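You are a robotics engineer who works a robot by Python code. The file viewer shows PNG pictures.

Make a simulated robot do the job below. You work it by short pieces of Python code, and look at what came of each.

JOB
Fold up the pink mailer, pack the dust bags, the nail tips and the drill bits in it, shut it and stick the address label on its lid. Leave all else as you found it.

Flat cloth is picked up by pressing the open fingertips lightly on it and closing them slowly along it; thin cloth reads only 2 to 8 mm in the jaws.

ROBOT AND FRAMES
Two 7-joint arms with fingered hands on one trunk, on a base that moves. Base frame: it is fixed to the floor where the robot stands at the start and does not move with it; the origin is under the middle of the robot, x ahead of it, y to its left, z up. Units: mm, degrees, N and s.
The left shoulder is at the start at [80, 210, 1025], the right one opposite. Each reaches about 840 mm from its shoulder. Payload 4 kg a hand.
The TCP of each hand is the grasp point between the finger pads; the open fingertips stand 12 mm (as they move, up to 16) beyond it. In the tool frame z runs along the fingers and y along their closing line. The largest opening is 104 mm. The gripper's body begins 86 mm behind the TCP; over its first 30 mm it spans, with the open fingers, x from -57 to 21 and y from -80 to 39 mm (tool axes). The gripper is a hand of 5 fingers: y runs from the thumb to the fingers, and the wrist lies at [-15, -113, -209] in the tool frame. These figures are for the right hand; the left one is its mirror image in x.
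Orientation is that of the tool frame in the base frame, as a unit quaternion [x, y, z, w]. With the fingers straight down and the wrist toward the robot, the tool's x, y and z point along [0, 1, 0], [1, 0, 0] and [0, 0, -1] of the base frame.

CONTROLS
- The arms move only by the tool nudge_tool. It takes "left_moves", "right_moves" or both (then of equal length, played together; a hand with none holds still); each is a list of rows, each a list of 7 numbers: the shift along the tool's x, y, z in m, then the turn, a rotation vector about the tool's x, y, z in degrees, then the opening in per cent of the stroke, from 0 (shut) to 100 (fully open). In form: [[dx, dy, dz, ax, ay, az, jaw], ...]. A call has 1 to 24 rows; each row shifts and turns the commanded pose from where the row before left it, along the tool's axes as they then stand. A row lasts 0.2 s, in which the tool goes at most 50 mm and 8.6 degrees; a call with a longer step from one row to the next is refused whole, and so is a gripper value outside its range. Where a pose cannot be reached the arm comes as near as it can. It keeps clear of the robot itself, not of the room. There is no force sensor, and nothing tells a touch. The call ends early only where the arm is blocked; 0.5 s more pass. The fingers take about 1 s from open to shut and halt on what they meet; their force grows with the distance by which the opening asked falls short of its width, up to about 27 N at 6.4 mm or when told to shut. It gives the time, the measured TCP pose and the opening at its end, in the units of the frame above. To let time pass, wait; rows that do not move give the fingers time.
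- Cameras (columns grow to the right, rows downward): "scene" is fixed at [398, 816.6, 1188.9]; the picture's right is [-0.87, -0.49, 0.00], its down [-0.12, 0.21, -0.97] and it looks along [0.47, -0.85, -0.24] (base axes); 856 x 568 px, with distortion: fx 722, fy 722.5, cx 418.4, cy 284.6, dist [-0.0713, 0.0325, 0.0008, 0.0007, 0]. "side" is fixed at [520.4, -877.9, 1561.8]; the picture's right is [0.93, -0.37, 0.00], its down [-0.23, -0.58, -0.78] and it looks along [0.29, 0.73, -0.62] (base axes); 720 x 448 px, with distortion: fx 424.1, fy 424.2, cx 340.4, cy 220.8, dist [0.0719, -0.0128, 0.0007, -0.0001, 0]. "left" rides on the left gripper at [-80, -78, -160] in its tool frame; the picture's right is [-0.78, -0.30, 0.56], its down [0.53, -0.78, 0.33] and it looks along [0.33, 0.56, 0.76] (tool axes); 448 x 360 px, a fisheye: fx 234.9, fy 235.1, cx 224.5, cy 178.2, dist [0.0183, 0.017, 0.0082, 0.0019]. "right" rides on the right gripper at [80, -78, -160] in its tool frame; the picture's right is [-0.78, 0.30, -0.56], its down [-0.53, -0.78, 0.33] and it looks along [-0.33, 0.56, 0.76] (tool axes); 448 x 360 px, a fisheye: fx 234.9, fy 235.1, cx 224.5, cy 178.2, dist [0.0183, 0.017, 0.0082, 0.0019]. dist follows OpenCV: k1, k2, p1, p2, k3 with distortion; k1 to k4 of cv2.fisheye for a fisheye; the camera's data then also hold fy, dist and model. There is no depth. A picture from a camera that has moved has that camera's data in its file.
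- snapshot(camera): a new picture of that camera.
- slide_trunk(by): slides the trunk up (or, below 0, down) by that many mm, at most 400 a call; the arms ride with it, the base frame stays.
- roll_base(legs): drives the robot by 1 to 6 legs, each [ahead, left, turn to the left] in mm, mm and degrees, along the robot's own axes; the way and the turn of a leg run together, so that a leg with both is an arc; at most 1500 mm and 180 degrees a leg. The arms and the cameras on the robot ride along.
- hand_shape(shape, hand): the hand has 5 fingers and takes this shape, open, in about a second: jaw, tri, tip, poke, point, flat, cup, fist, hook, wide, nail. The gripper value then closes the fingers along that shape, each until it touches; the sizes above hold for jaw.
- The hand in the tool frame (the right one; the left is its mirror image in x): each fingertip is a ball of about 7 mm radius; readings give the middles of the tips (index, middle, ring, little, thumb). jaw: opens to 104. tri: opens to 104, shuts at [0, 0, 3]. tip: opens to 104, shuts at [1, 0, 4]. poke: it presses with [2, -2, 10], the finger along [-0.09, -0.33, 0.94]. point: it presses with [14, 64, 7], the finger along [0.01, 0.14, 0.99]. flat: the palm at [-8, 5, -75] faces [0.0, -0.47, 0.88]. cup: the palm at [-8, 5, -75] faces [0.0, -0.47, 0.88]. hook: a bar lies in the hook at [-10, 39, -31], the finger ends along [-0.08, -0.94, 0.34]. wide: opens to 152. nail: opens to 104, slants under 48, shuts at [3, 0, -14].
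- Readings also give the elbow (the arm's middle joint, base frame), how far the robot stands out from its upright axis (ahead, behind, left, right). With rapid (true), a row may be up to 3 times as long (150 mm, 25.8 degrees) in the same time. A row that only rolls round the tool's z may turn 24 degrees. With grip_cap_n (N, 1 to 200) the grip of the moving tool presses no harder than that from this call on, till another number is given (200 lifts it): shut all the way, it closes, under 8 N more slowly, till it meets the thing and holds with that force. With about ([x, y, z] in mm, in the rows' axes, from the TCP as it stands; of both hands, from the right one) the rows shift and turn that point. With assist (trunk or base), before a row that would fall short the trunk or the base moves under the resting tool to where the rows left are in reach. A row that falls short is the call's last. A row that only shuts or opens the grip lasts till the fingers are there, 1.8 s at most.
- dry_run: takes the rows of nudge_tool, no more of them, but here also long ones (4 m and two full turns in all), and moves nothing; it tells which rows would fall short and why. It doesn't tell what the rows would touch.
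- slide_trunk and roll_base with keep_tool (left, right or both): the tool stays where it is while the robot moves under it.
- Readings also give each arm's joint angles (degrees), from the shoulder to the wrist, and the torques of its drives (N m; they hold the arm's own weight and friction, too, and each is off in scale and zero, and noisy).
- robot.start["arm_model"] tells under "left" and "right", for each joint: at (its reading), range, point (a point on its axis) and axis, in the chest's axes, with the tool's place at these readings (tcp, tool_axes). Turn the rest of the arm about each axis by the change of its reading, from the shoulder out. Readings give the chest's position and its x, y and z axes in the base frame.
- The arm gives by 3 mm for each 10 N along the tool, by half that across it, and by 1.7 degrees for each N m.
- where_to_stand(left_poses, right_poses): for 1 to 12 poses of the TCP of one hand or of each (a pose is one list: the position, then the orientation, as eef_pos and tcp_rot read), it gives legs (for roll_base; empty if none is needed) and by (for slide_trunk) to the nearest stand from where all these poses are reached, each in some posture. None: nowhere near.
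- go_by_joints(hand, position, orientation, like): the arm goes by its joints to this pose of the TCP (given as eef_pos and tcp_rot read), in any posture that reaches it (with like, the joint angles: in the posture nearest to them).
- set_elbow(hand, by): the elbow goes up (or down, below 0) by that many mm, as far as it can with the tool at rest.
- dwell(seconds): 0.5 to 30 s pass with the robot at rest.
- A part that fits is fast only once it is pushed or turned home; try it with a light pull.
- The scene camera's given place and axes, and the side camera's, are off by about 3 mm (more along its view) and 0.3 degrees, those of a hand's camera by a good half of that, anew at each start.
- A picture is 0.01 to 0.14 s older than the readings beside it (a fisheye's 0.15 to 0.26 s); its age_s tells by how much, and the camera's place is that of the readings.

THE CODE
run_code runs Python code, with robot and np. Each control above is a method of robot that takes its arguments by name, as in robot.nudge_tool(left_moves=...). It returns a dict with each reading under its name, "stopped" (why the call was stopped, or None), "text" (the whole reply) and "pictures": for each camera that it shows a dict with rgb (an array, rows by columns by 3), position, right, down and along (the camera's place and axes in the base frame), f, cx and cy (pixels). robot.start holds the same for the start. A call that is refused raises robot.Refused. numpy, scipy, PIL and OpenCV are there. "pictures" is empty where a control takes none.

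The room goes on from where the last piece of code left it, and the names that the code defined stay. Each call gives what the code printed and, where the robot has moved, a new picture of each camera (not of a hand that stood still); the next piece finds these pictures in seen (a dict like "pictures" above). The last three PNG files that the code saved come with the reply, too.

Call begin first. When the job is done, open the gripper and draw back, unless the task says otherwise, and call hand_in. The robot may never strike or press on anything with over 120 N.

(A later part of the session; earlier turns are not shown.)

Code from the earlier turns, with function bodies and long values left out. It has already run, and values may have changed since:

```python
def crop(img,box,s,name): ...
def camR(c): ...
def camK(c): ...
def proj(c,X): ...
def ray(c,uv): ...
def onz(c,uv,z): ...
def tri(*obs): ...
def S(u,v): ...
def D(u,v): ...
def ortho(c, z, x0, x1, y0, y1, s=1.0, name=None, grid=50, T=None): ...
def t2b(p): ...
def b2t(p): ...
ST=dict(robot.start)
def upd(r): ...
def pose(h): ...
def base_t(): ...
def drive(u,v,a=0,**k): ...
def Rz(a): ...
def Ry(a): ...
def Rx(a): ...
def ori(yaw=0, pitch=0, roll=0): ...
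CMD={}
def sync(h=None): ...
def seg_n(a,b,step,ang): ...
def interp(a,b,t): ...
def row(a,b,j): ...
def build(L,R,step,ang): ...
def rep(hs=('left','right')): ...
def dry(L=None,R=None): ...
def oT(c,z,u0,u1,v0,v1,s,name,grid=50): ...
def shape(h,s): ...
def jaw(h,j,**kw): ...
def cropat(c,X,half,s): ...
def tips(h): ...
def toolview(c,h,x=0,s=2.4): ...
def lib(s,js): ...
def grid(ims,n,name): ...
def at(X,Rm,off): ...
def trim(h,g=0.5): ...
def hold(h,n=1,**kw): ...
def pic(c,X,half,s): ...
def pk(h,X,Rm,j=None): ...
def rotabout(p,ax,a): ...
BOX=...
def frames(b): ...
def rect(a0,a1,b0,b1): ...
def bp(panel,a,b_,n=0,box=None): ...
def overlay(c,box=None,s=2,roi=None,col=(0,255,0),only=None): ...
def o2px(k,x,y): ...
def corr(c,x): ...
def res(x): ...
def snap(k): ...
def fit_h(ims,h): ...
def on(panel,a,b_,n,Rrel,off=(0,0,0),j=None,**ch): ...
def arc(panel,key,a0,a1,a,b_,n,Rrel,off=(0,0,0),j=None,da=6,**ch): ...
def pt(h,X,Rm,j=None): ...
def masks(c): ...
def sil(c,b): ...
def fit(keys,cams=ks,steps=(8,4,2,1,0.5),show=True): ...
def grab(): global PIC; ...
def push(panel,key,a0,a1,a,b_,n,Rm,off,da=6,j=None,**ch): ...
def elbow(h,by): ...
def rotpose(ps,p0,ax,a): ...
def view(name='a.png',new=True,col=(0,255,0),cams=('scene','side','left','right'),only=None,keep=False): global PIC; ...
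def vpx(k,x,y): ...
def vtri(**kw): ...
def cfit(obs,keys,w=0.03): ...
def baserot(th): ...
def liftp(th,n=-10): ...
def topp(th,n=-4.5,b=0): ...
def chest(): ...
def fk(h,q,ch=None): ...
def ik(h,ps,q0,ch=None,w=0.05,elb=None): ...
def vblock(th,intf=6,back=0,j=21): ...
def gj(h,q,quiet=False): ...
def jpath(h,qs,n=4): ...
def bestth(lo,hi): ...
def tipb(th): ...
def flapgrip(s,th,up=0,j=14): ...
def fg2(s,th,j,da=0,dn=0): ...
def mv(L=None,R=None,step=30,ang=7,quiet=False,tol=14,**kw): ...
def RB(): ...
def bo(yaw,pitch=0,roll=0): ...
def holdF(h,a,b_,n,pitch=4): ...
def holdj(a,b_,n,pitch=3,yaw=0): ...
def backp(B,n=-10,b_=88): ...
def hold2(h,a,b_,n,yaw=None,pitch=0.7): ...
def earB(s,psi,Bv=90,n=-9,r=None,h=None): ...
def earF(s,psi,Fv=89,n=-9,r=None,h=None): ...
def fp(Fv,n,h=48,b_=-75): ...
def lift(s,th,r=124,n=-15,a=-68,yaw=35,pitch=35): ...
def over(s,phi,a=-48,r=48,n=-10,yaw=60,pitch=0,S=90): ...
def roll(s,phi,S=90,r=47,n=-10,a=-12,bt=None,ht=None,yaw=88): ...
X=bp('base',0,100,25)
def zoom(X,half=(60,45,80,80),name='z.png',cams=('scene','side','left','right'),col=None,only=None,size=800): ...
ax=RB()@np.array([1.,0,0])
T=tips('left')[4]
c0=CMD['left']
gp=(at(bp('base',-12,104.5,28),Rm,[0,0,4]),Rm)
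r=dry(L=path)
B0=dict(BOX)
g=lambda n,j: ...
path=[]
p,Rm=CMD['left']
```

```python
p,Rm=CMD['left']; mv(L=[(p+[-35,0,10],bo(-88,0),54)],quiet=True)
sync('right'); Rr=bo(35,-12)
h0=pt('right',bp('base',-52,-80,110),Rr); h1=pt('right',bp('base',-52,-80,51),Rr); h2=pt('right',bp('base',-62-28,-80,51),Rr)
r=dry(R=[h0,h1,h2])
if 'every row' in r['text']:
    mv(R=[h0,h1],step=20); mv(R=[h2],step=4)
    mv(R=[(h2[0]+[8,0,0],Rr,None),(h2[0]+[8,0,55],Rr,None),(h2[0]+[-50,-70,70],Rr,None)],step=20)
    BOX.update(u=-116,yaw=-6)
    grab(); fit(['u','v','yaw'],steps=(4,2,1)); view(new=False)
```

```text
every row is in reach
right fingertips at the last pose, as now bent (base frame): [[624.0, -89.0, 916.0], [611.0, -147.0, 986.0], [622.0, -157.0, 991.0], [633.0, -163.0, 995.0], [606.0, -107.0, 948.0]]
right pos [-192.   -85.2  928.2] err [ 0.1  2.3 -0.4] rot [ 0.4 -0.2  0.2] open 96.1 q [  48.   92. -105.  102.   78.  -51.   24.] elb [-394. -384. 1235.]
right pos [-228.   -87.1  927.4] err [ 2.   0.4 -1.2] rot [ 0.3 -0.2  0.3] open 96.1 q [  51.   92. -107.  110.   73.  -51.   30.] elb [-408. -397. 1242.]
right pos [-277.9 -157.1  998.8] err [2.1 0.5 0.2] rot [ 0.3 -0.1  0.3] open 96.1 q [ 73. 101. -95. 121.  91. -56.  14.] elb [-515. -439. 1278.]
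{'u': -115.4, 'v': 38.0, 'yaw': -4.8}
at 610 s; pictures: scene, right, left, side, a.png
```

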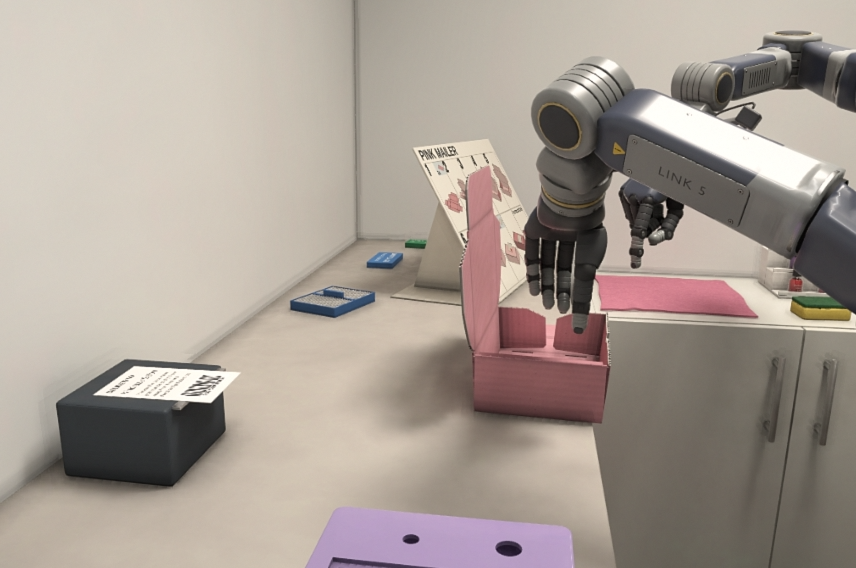

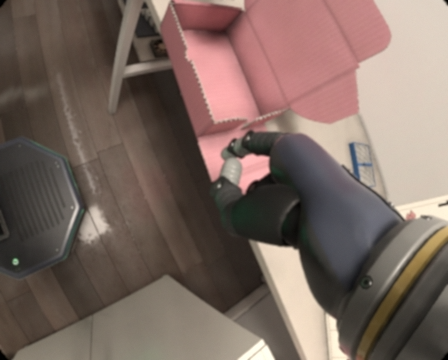

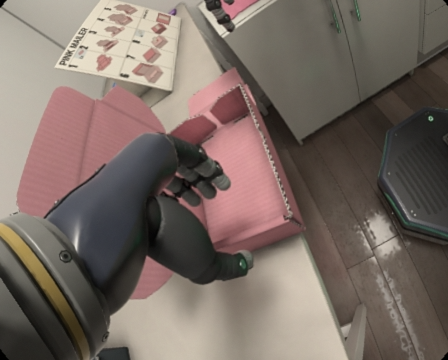

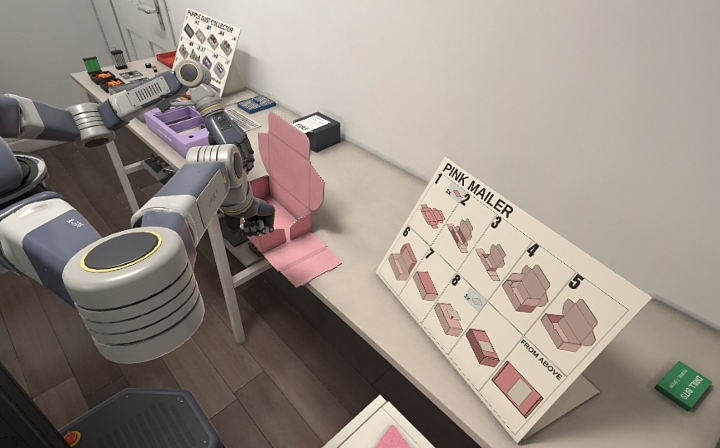

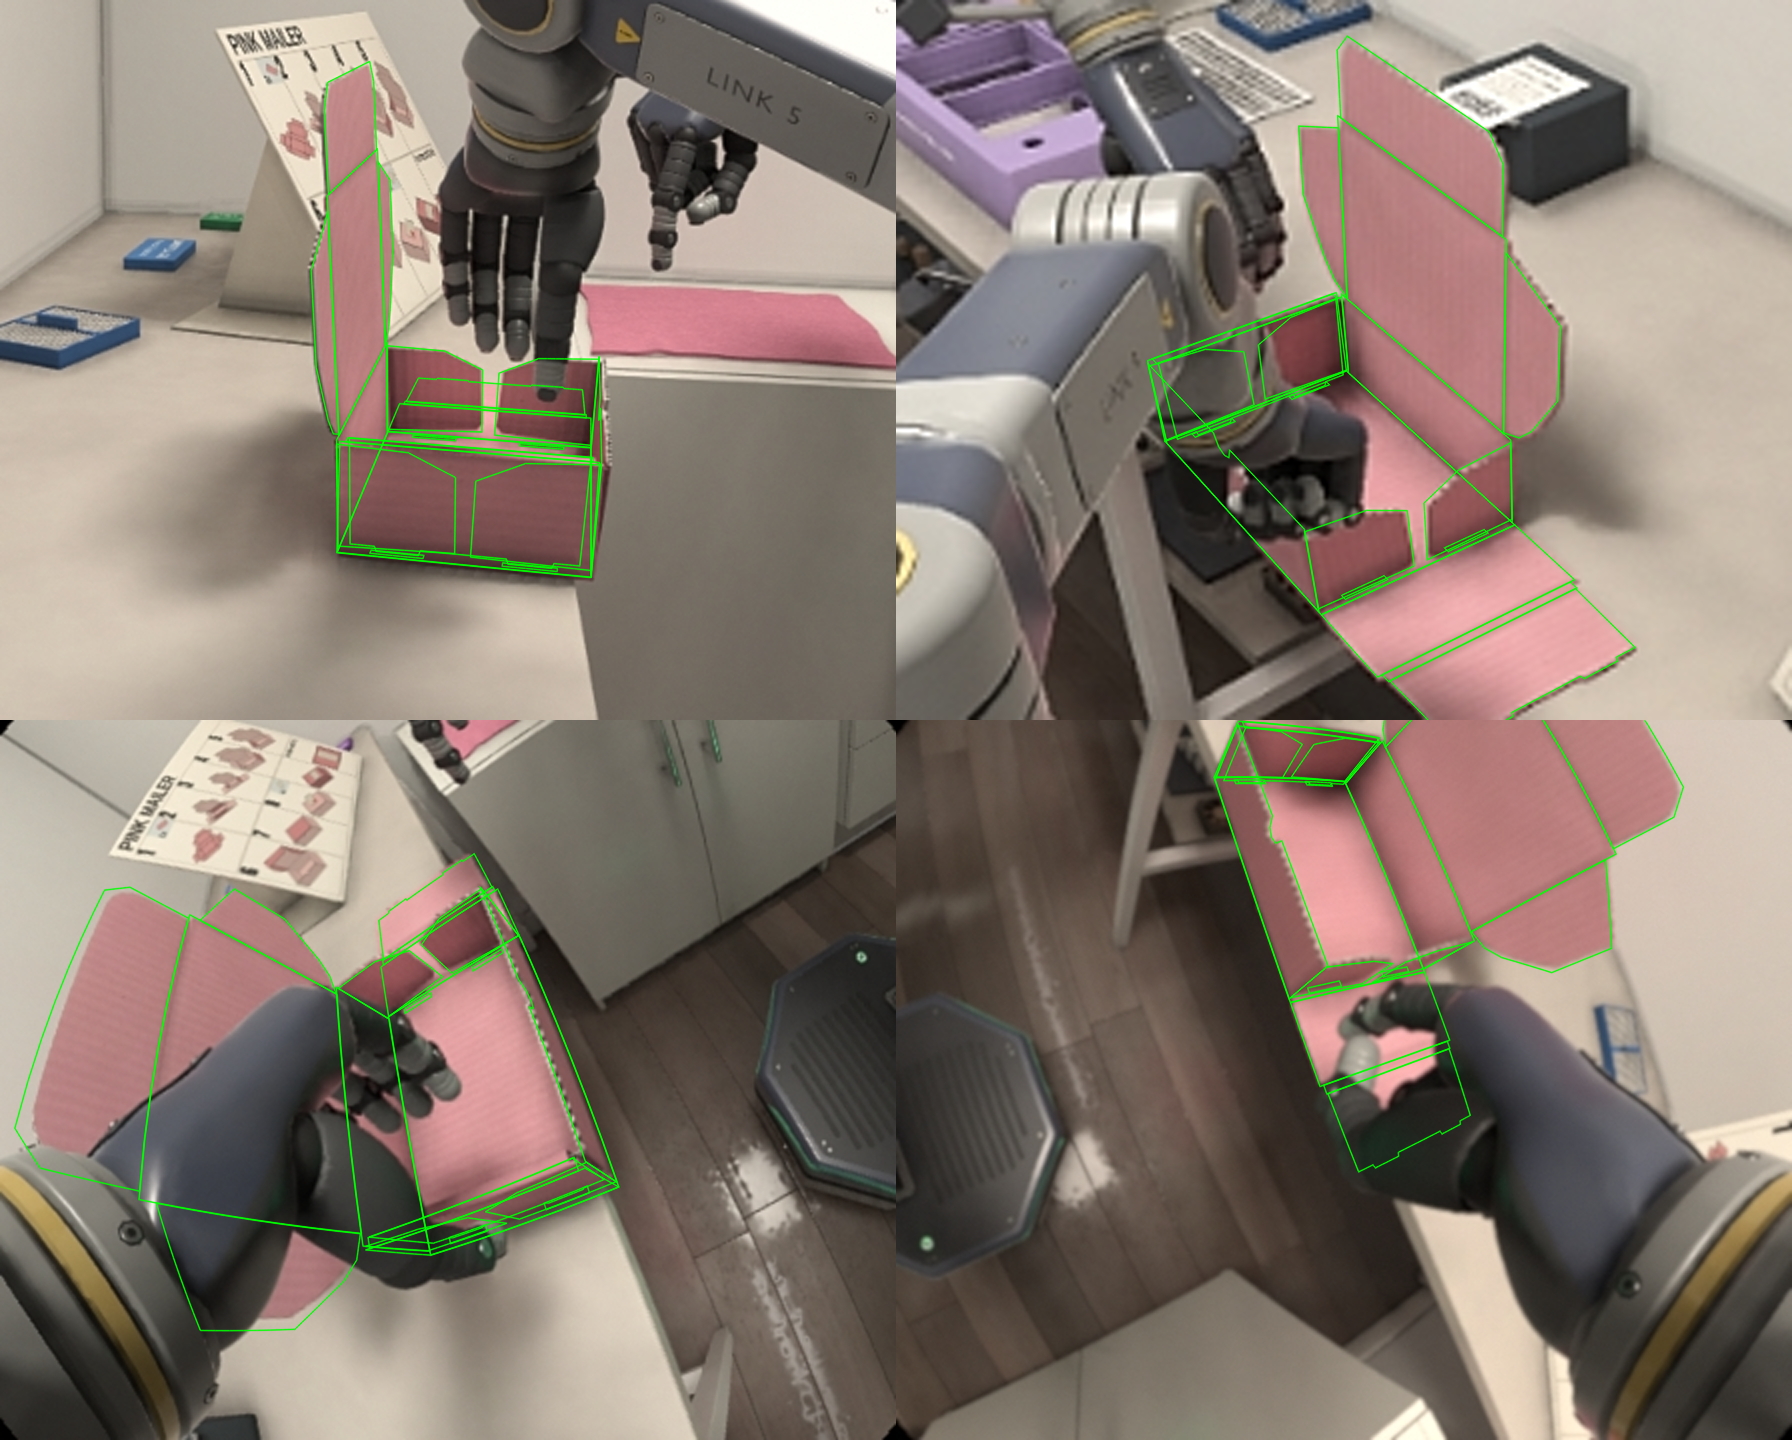

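```python
def hold3(h,a,b_,n,pitch=0,j=56):
    Rm=bo(86 if h=='right' else -86,pitch); return (at(bp('base',a,b_,n),Rm,[0,0,4]),Rm,j)
sync()
pl=[hold3('left',-12,40,110),hold3('left',-12,40,22)]
r=dry(L=pl+[hold3('left',-12,40,-3,-2)])
if 'every row' in r['text']:
    mv(L=pl,step=20); sync('left'); print(tips('left'))
    mv(L=[hold3('left',-12,40,-2,-2)],step=8,tol=20); print(tips('left'))
    l0=lift(-1,0,r=150,n=40,a=-135); l1=lift(-1,0,r=145,n=-24,a=-110); l2=lift(-1,0,n=-24)
    pl=[lift(-1,t) for t in range(0,51,5)]
    r=dry(R=[l0,l1,l2]+pl)
    if 'every row' in r['text']:
        mv(R=[l0,l1],step=25); sync('right'); print(tips('right'), ST['right_fingertips'])
    view()
```

```text
every row is in reach
left fingertips at the last pose, as now bent (base frame): [[645.0, 11.0, 859.0], [662.0, 16.0, 859.0], [677.0, 22.0, 863.0], [693.0, 24.0, 875.0], [628.0, 80.0, 863.0]]
left pos [-125.2   78.9  890.1] err [-1.2  0.1  0.4] rot [-0.1 -0.3  0. ] open 57.5 q [ 19.  57. -60.  63.  78. -78. -60.] elb [-355.  365. 1048.]
[[-131.2   42.9  886.8]
 [-115.    42.7  886.1]
 [ -98.9   42.   889.4]
 [ -82.6   40.5  903.9]
 [-124.8  116.6  886.5]]
left pos [-125.2   77.4  875.4] err [-1.2 -1.4  9.7] rot [-1.3  0.1 -0.4] open 56.5 q [ 17.  56. -60.  60.  78. -77. -62.] elb [-352.  357. 1045.]
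[[-131.8   41.8  871.8]
 [-115.6   42.2  872. ]
 [ -99.2   40.2  874. ]
 [ -82.8   38.4  888.3]
 [-124.6  115.1  872.3]]
every row is in reach
right fingertips at the last pose, as now bent (base frame): [[660.0, -187.0, 932.0], [621.0, -272.0, 939.0], [630.0, -285.0, 942.0], [637.0, -294.0, 946.0], [631.0, -217.0, 936.0]]
right pos [-270.3 -235.9  788.5] err [-1.  -1.5  1.8] rot [-0.4 -0.2 -0.4] open 96.1 q [  89.   -8.  -27.   87.   68.  -88. -100.] elb [-593.  -90.  927.]
[[-232.8 -197.9  825.3]
 [-298.6 -263.5  831.9]
 [-295.5 -278.8  834.7]
 [-291.2 -290.3  837.7]
 [-270.  -216.2  828.8]] [[14.1, 63.3, -0.8], [-10.2, -6.5, -57.4], [-25.1, -9.0, -62.5], [-37.2, -8.9, -66.0], [16.6, 31.4, -27.4]]
at 619 s; pictures: scene, right, left, side, a.png
```

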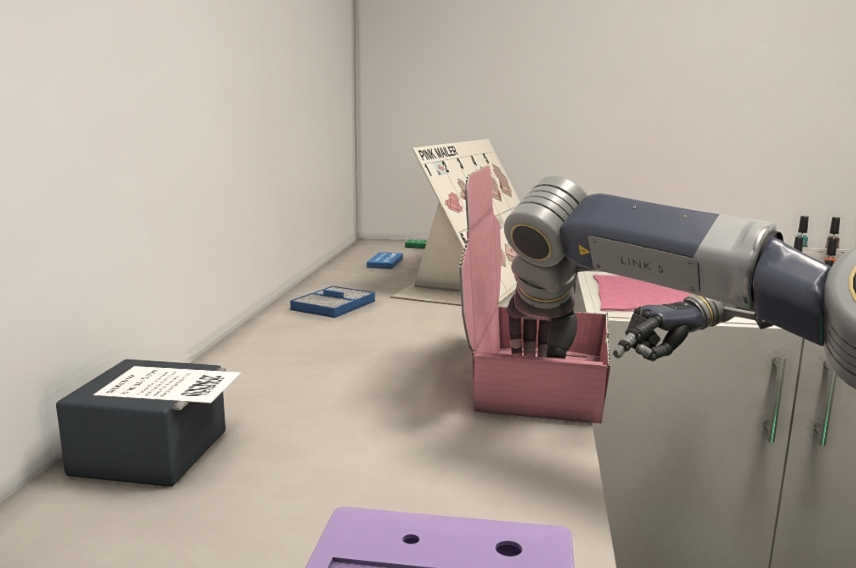

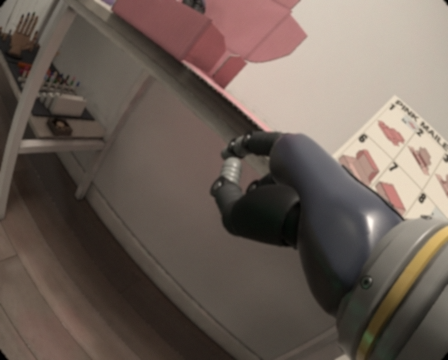

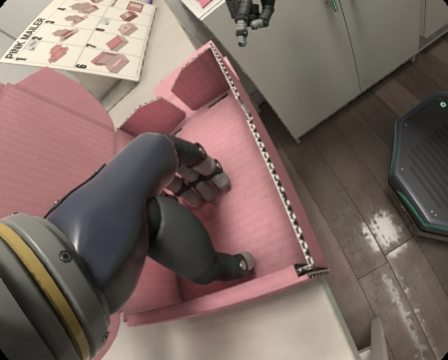

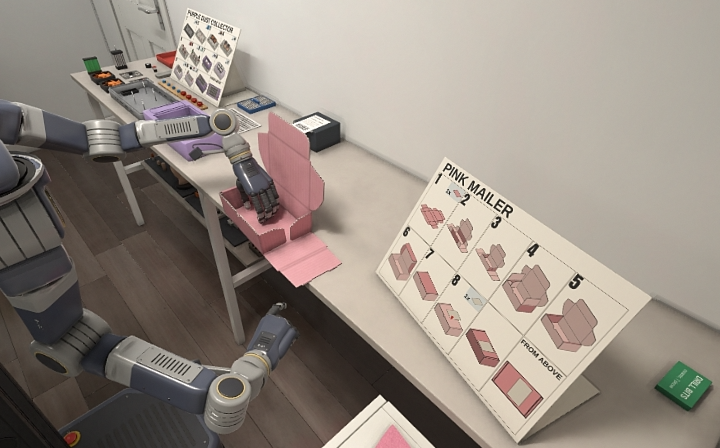

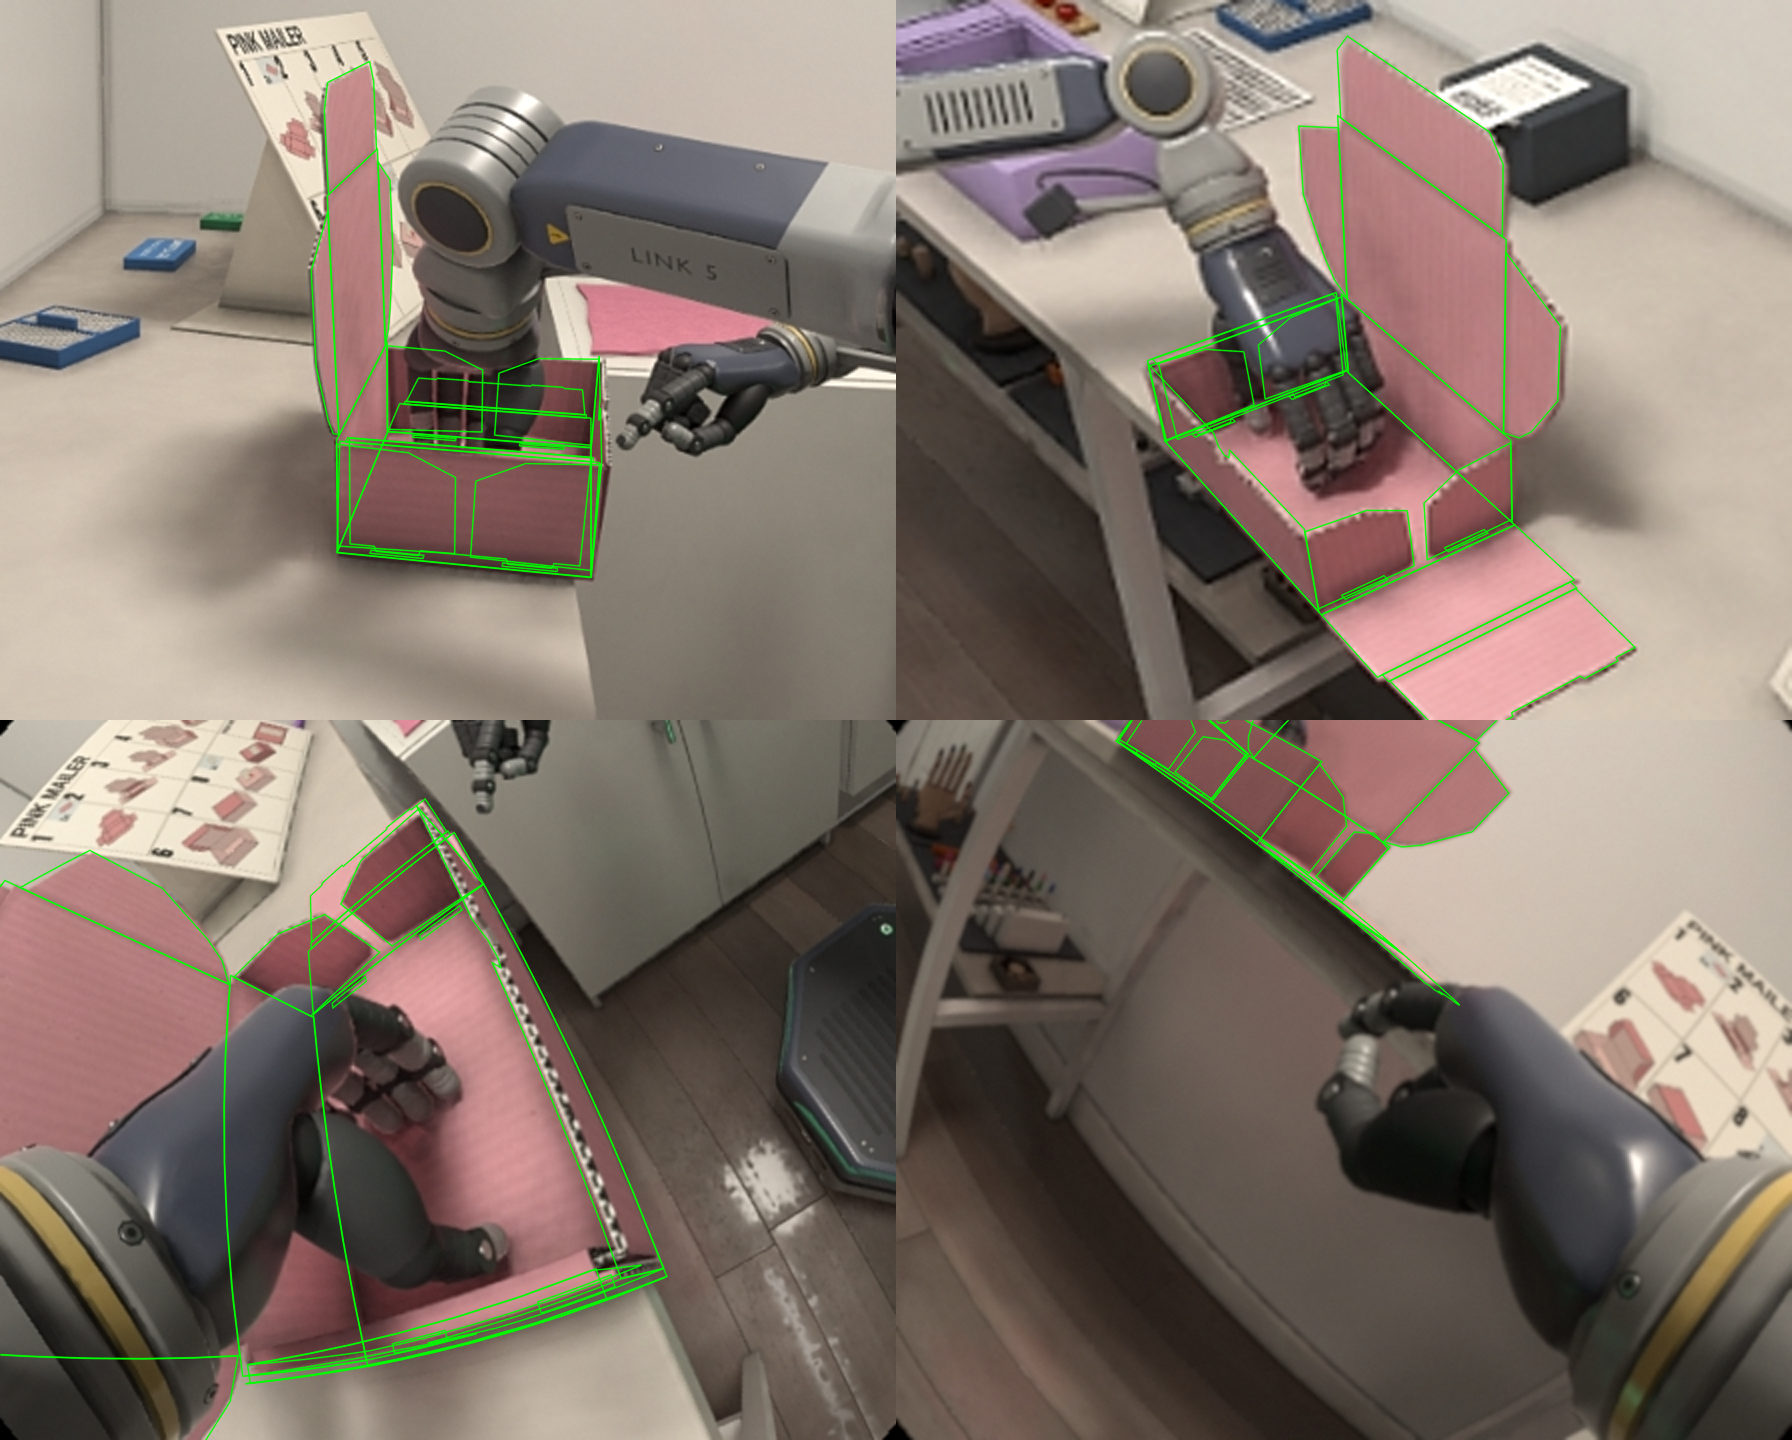

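```python
mv(R=[l2],step=10); print(tips('right')[0])
mv(R=pl,step=12)
BOX.update(SR=40,PR=10,IR=8); view(name='b.png')
p2=[lift(-1,t,r=124-12*(t-50)/50,pitch=35-20*(t-50)/50,yaw=35+20*(t-50)/50,a=-68+8*(t-50)/50) for t in range(55,101,5)]
r=dry(R=p2)
if 'every row' in r['text']:
    mv(R=p2,step=12)
    BOX.update(SR=89,PR=17,IR=14)
    view()
```

```text
right pos [-227.9 -216.   785.7] err [-2.2  1.  -1. ] rot [0.2 0.3 0.4] open 96.1 q [ 84.  -5. -34.  84.  71. -77. -96.] elb [-600. -110.  924.]
[-190.6 -177.9  822.6]
right pos [-223.  -184.4  894.7] err [ 0.1 -0.1 -1.3] rot [0.2 0.3 0.4] open 96.1 q [ 79.  -8. -35. 107.  65. -80. -75.] elb [-602.  -97.  926.]
every row is in reach
right fingertips at the last pose, as now bent (base frame): [[635.0, -95.0, 954.0], [630.0, -181.0, 991.0], [643.0, -189.0, 995.0], [654.0, -194.0, 999.0], [620.0, -130.0, 972.0]]
right pos [-206.3 -109.5  938.8] err [-0.1 -1.5  0.3] rot [ 0.2  0.1 -0.1] open 0.1 q [ 60.  22. -51. 109.  58. -84. -42.] elb [-544. -244.  940.]
at 626 s; pictures: scene, right, side, b.png, a.png
```

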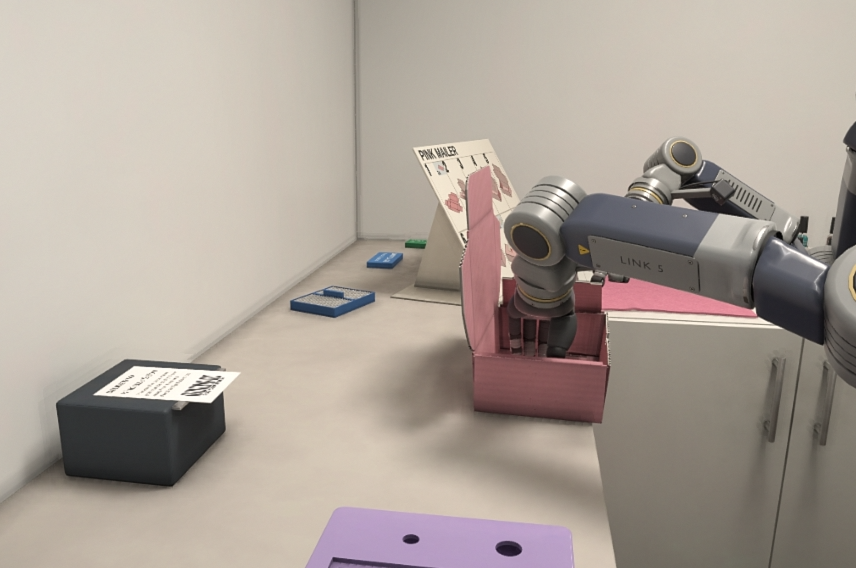

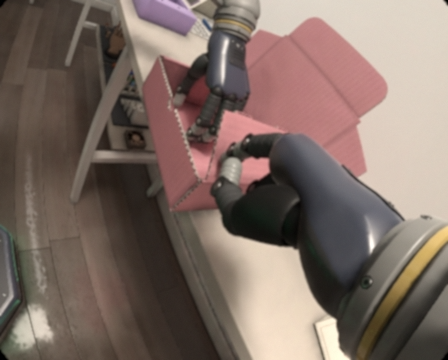

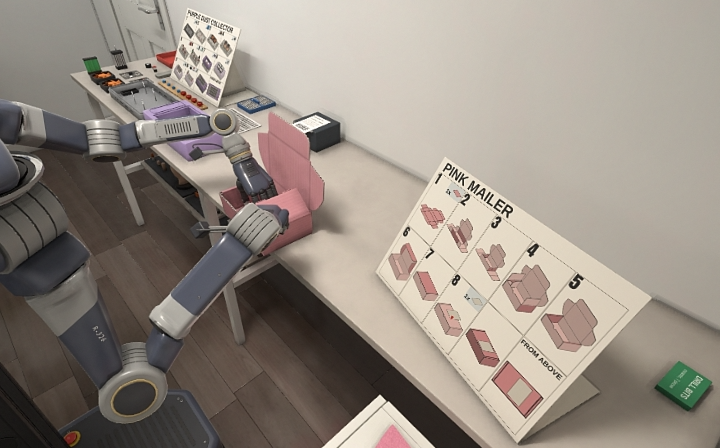

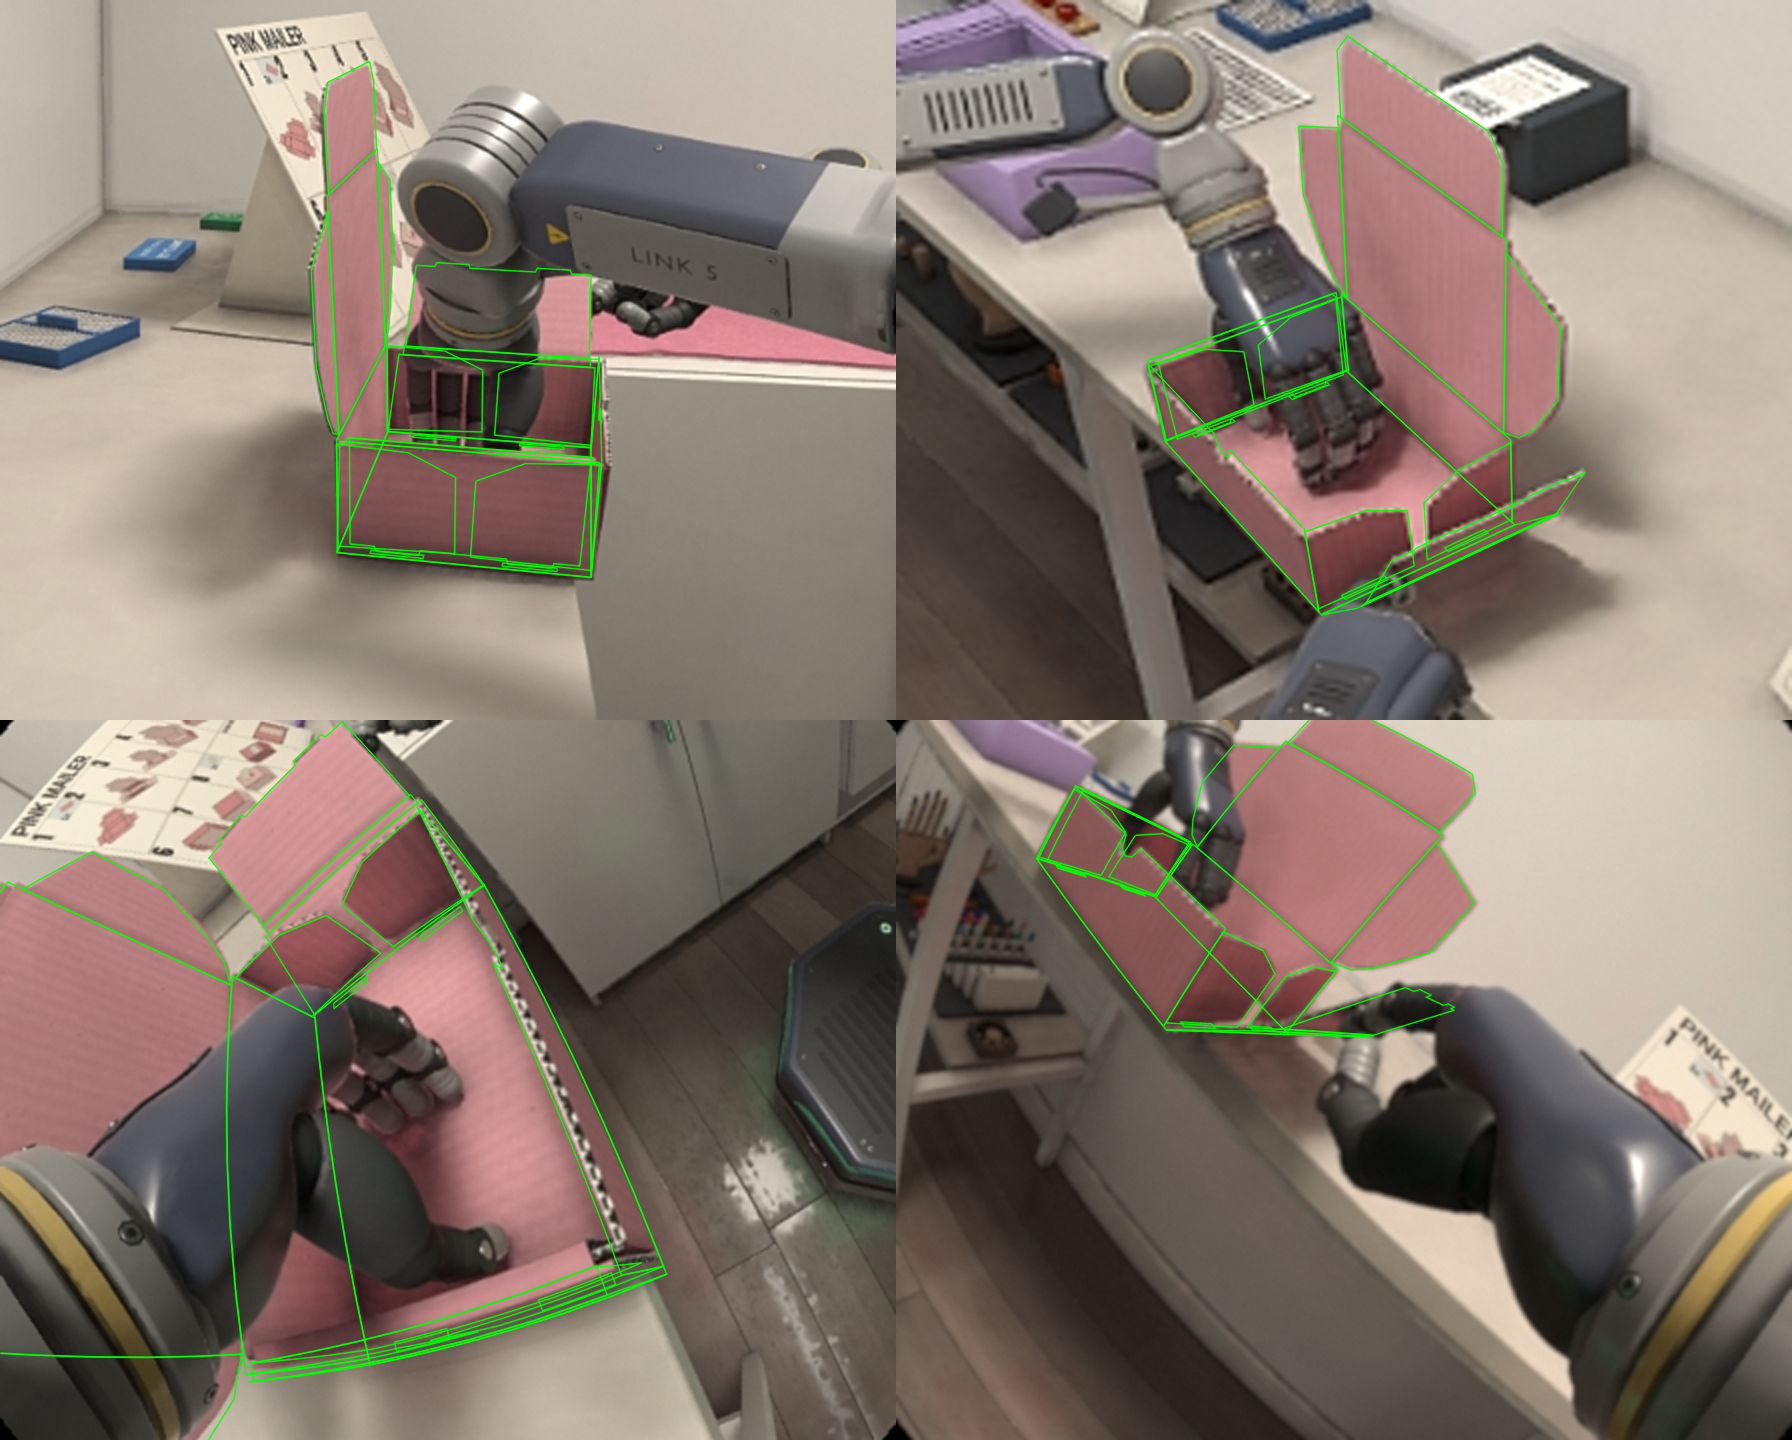

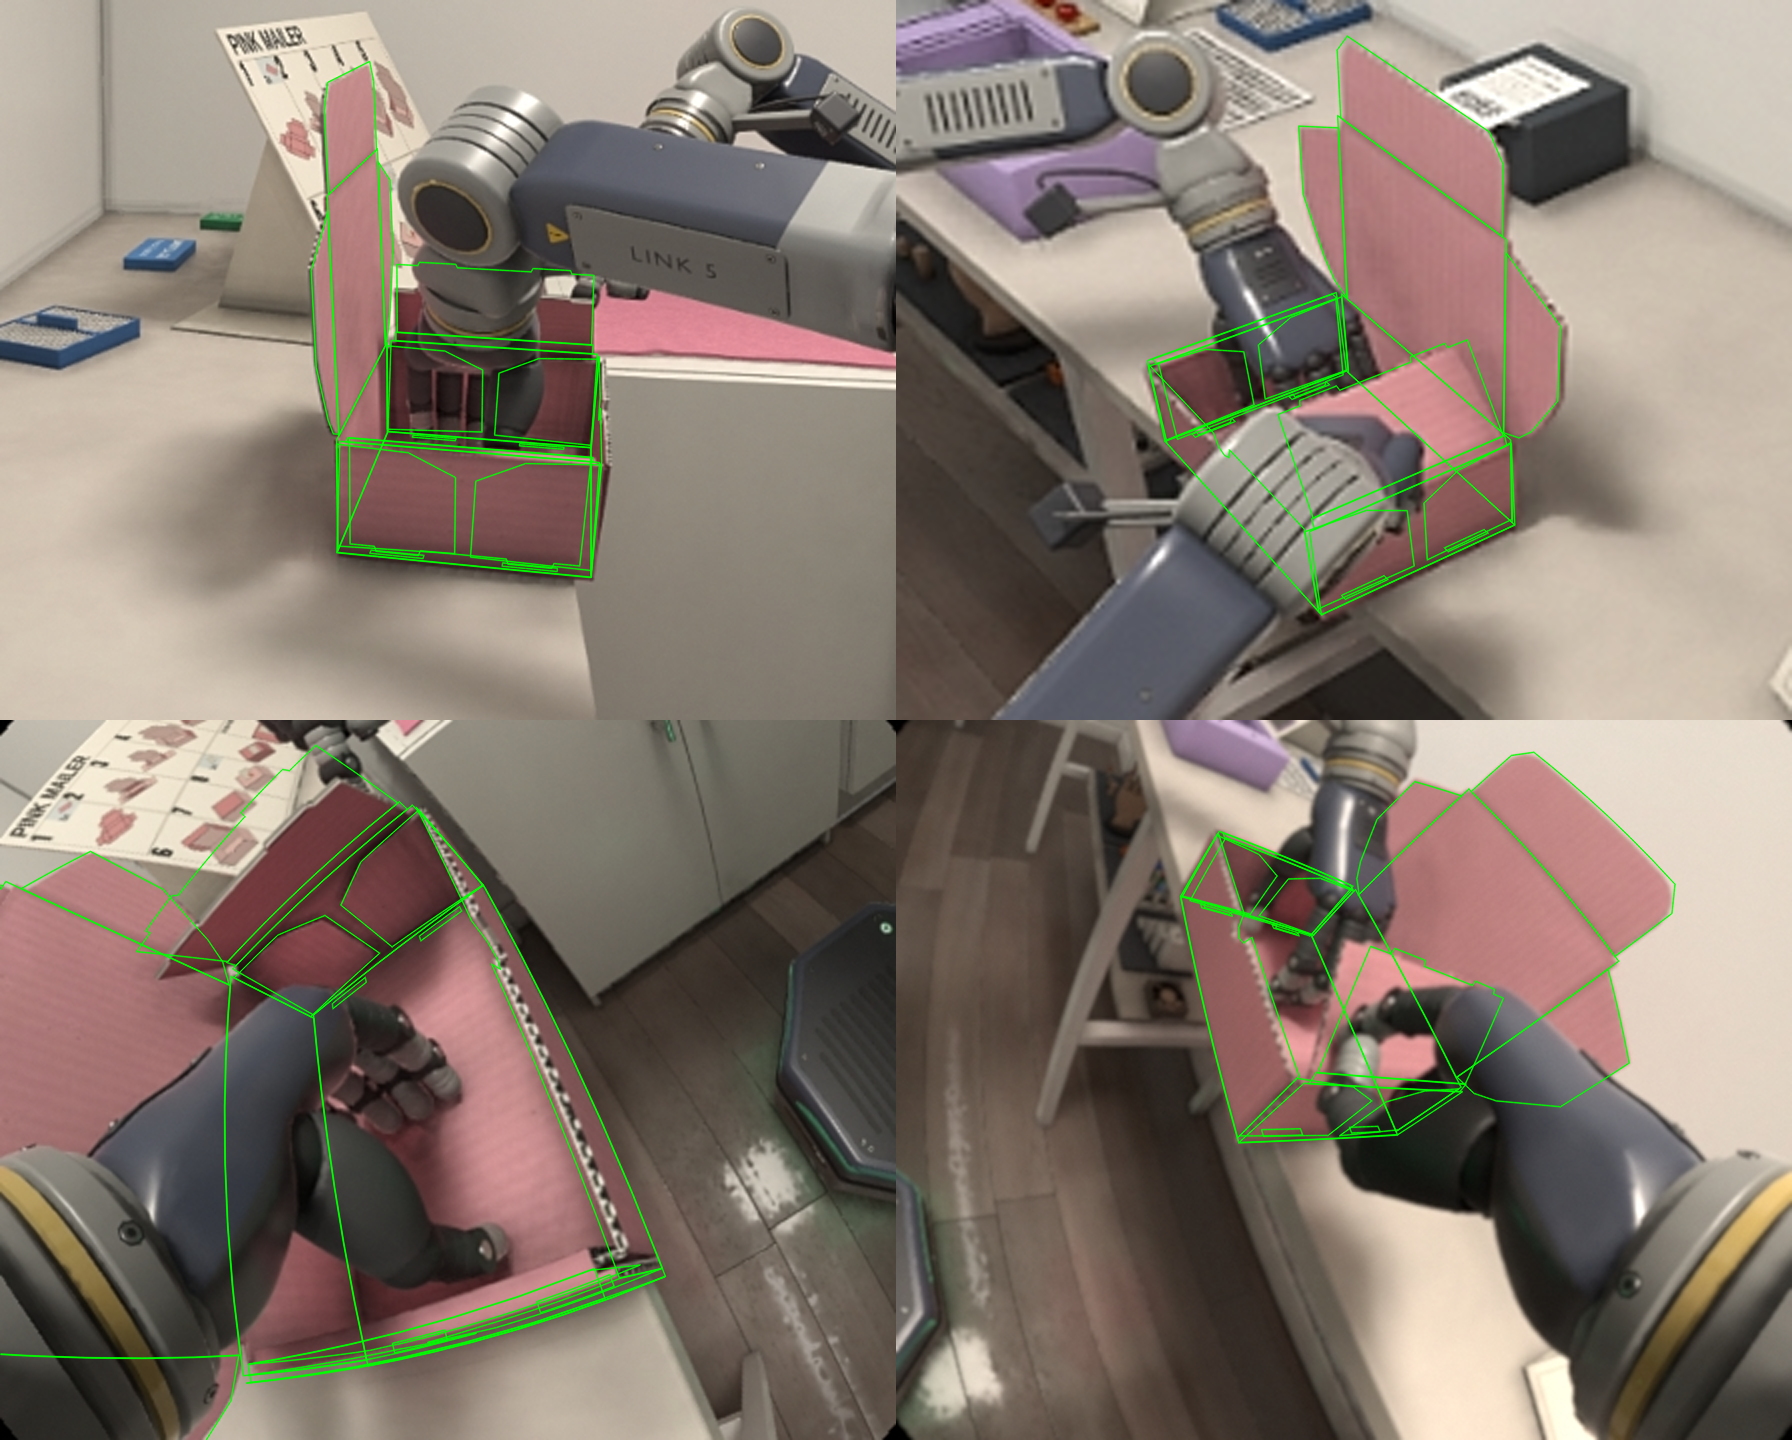

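```python
p3=[over(-1,f,r=32+16*min(1,(f-50)/30),pitch=15-25*min(1,(f-50)/55),yaw=55+10*min(1,(f-50)/55)) for f in range(56,120,7)]
r=dry(R=p3)
if 'every row' in r['text']:
    mv(R=p3,step=8)
    mv(R=[over(-1,f,pitch=-10,yaw=65) for f in (105,90,75,60)]+[over(-1,50,pitch=-5,yaw=65,S=S_) for S_ in (85,75,65,55)],step=10)
    p,Rm=CMD['right']; mv(R=[(p+[0,-15,25],Rm,None)])
    shape('right','jaw'); elbow('right',120)
    BOX.update(SR=68,PR=45,IR=25)
    view()
```

```text
every row is in reach
right fingertips at the last pose, as now bent (base frame): [[631.0, -57.0, 918.0], [644.0, -116.0, 987.0], [659.0, -120.0, 992.0], [671.0, -121.0, 996.0], [623.0, -80.0, 951.0]]
right pos [-187.9  -72.3  929.3] err [-1.   0.7 -1.4] rot [ 0.3 -0.2  0.1] open 0.1 q [ 38.  46. -57.  95.  56. -93. -26.] elb [-428. -291. 1008.]
right pos [-194.7 -163.   979.4] err [ 0.1 -0.1 -1. ] rot [-0.1 -0.   0.1] open 95.8 q [  50.   49.  -49.   97.   66. -101.  -36.] elb [-455. -328. 1012.]
right pos [-194.8 -177.6 1005.9] err [-0.   0.4  0.5] rot [-0.1 -0.   0.1] open 95.8 q [  50.   52.  -46.   96.   69. -104.  -36.] elb [-444. -338. 1027.]
right jaw 98.1 [[6.3, 59.1, 3.2], [-10.4, 56.4, 4.8], [-26.9, 50.9, 1.9], [-42.3, 48.6, -14.9], [1.0, -55.2, 3.2]]
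right pos [-194.9 -177.9 1006. ] err [-0.1  0.1  0.6] rot [0.1 0.1 0.2] open 97.6 q [ 65.  77. -78.  96.  95. -76. -32.] elb [-477. -423. 1151.]
at 637 s; pictures: scene, right, side, a.png
```

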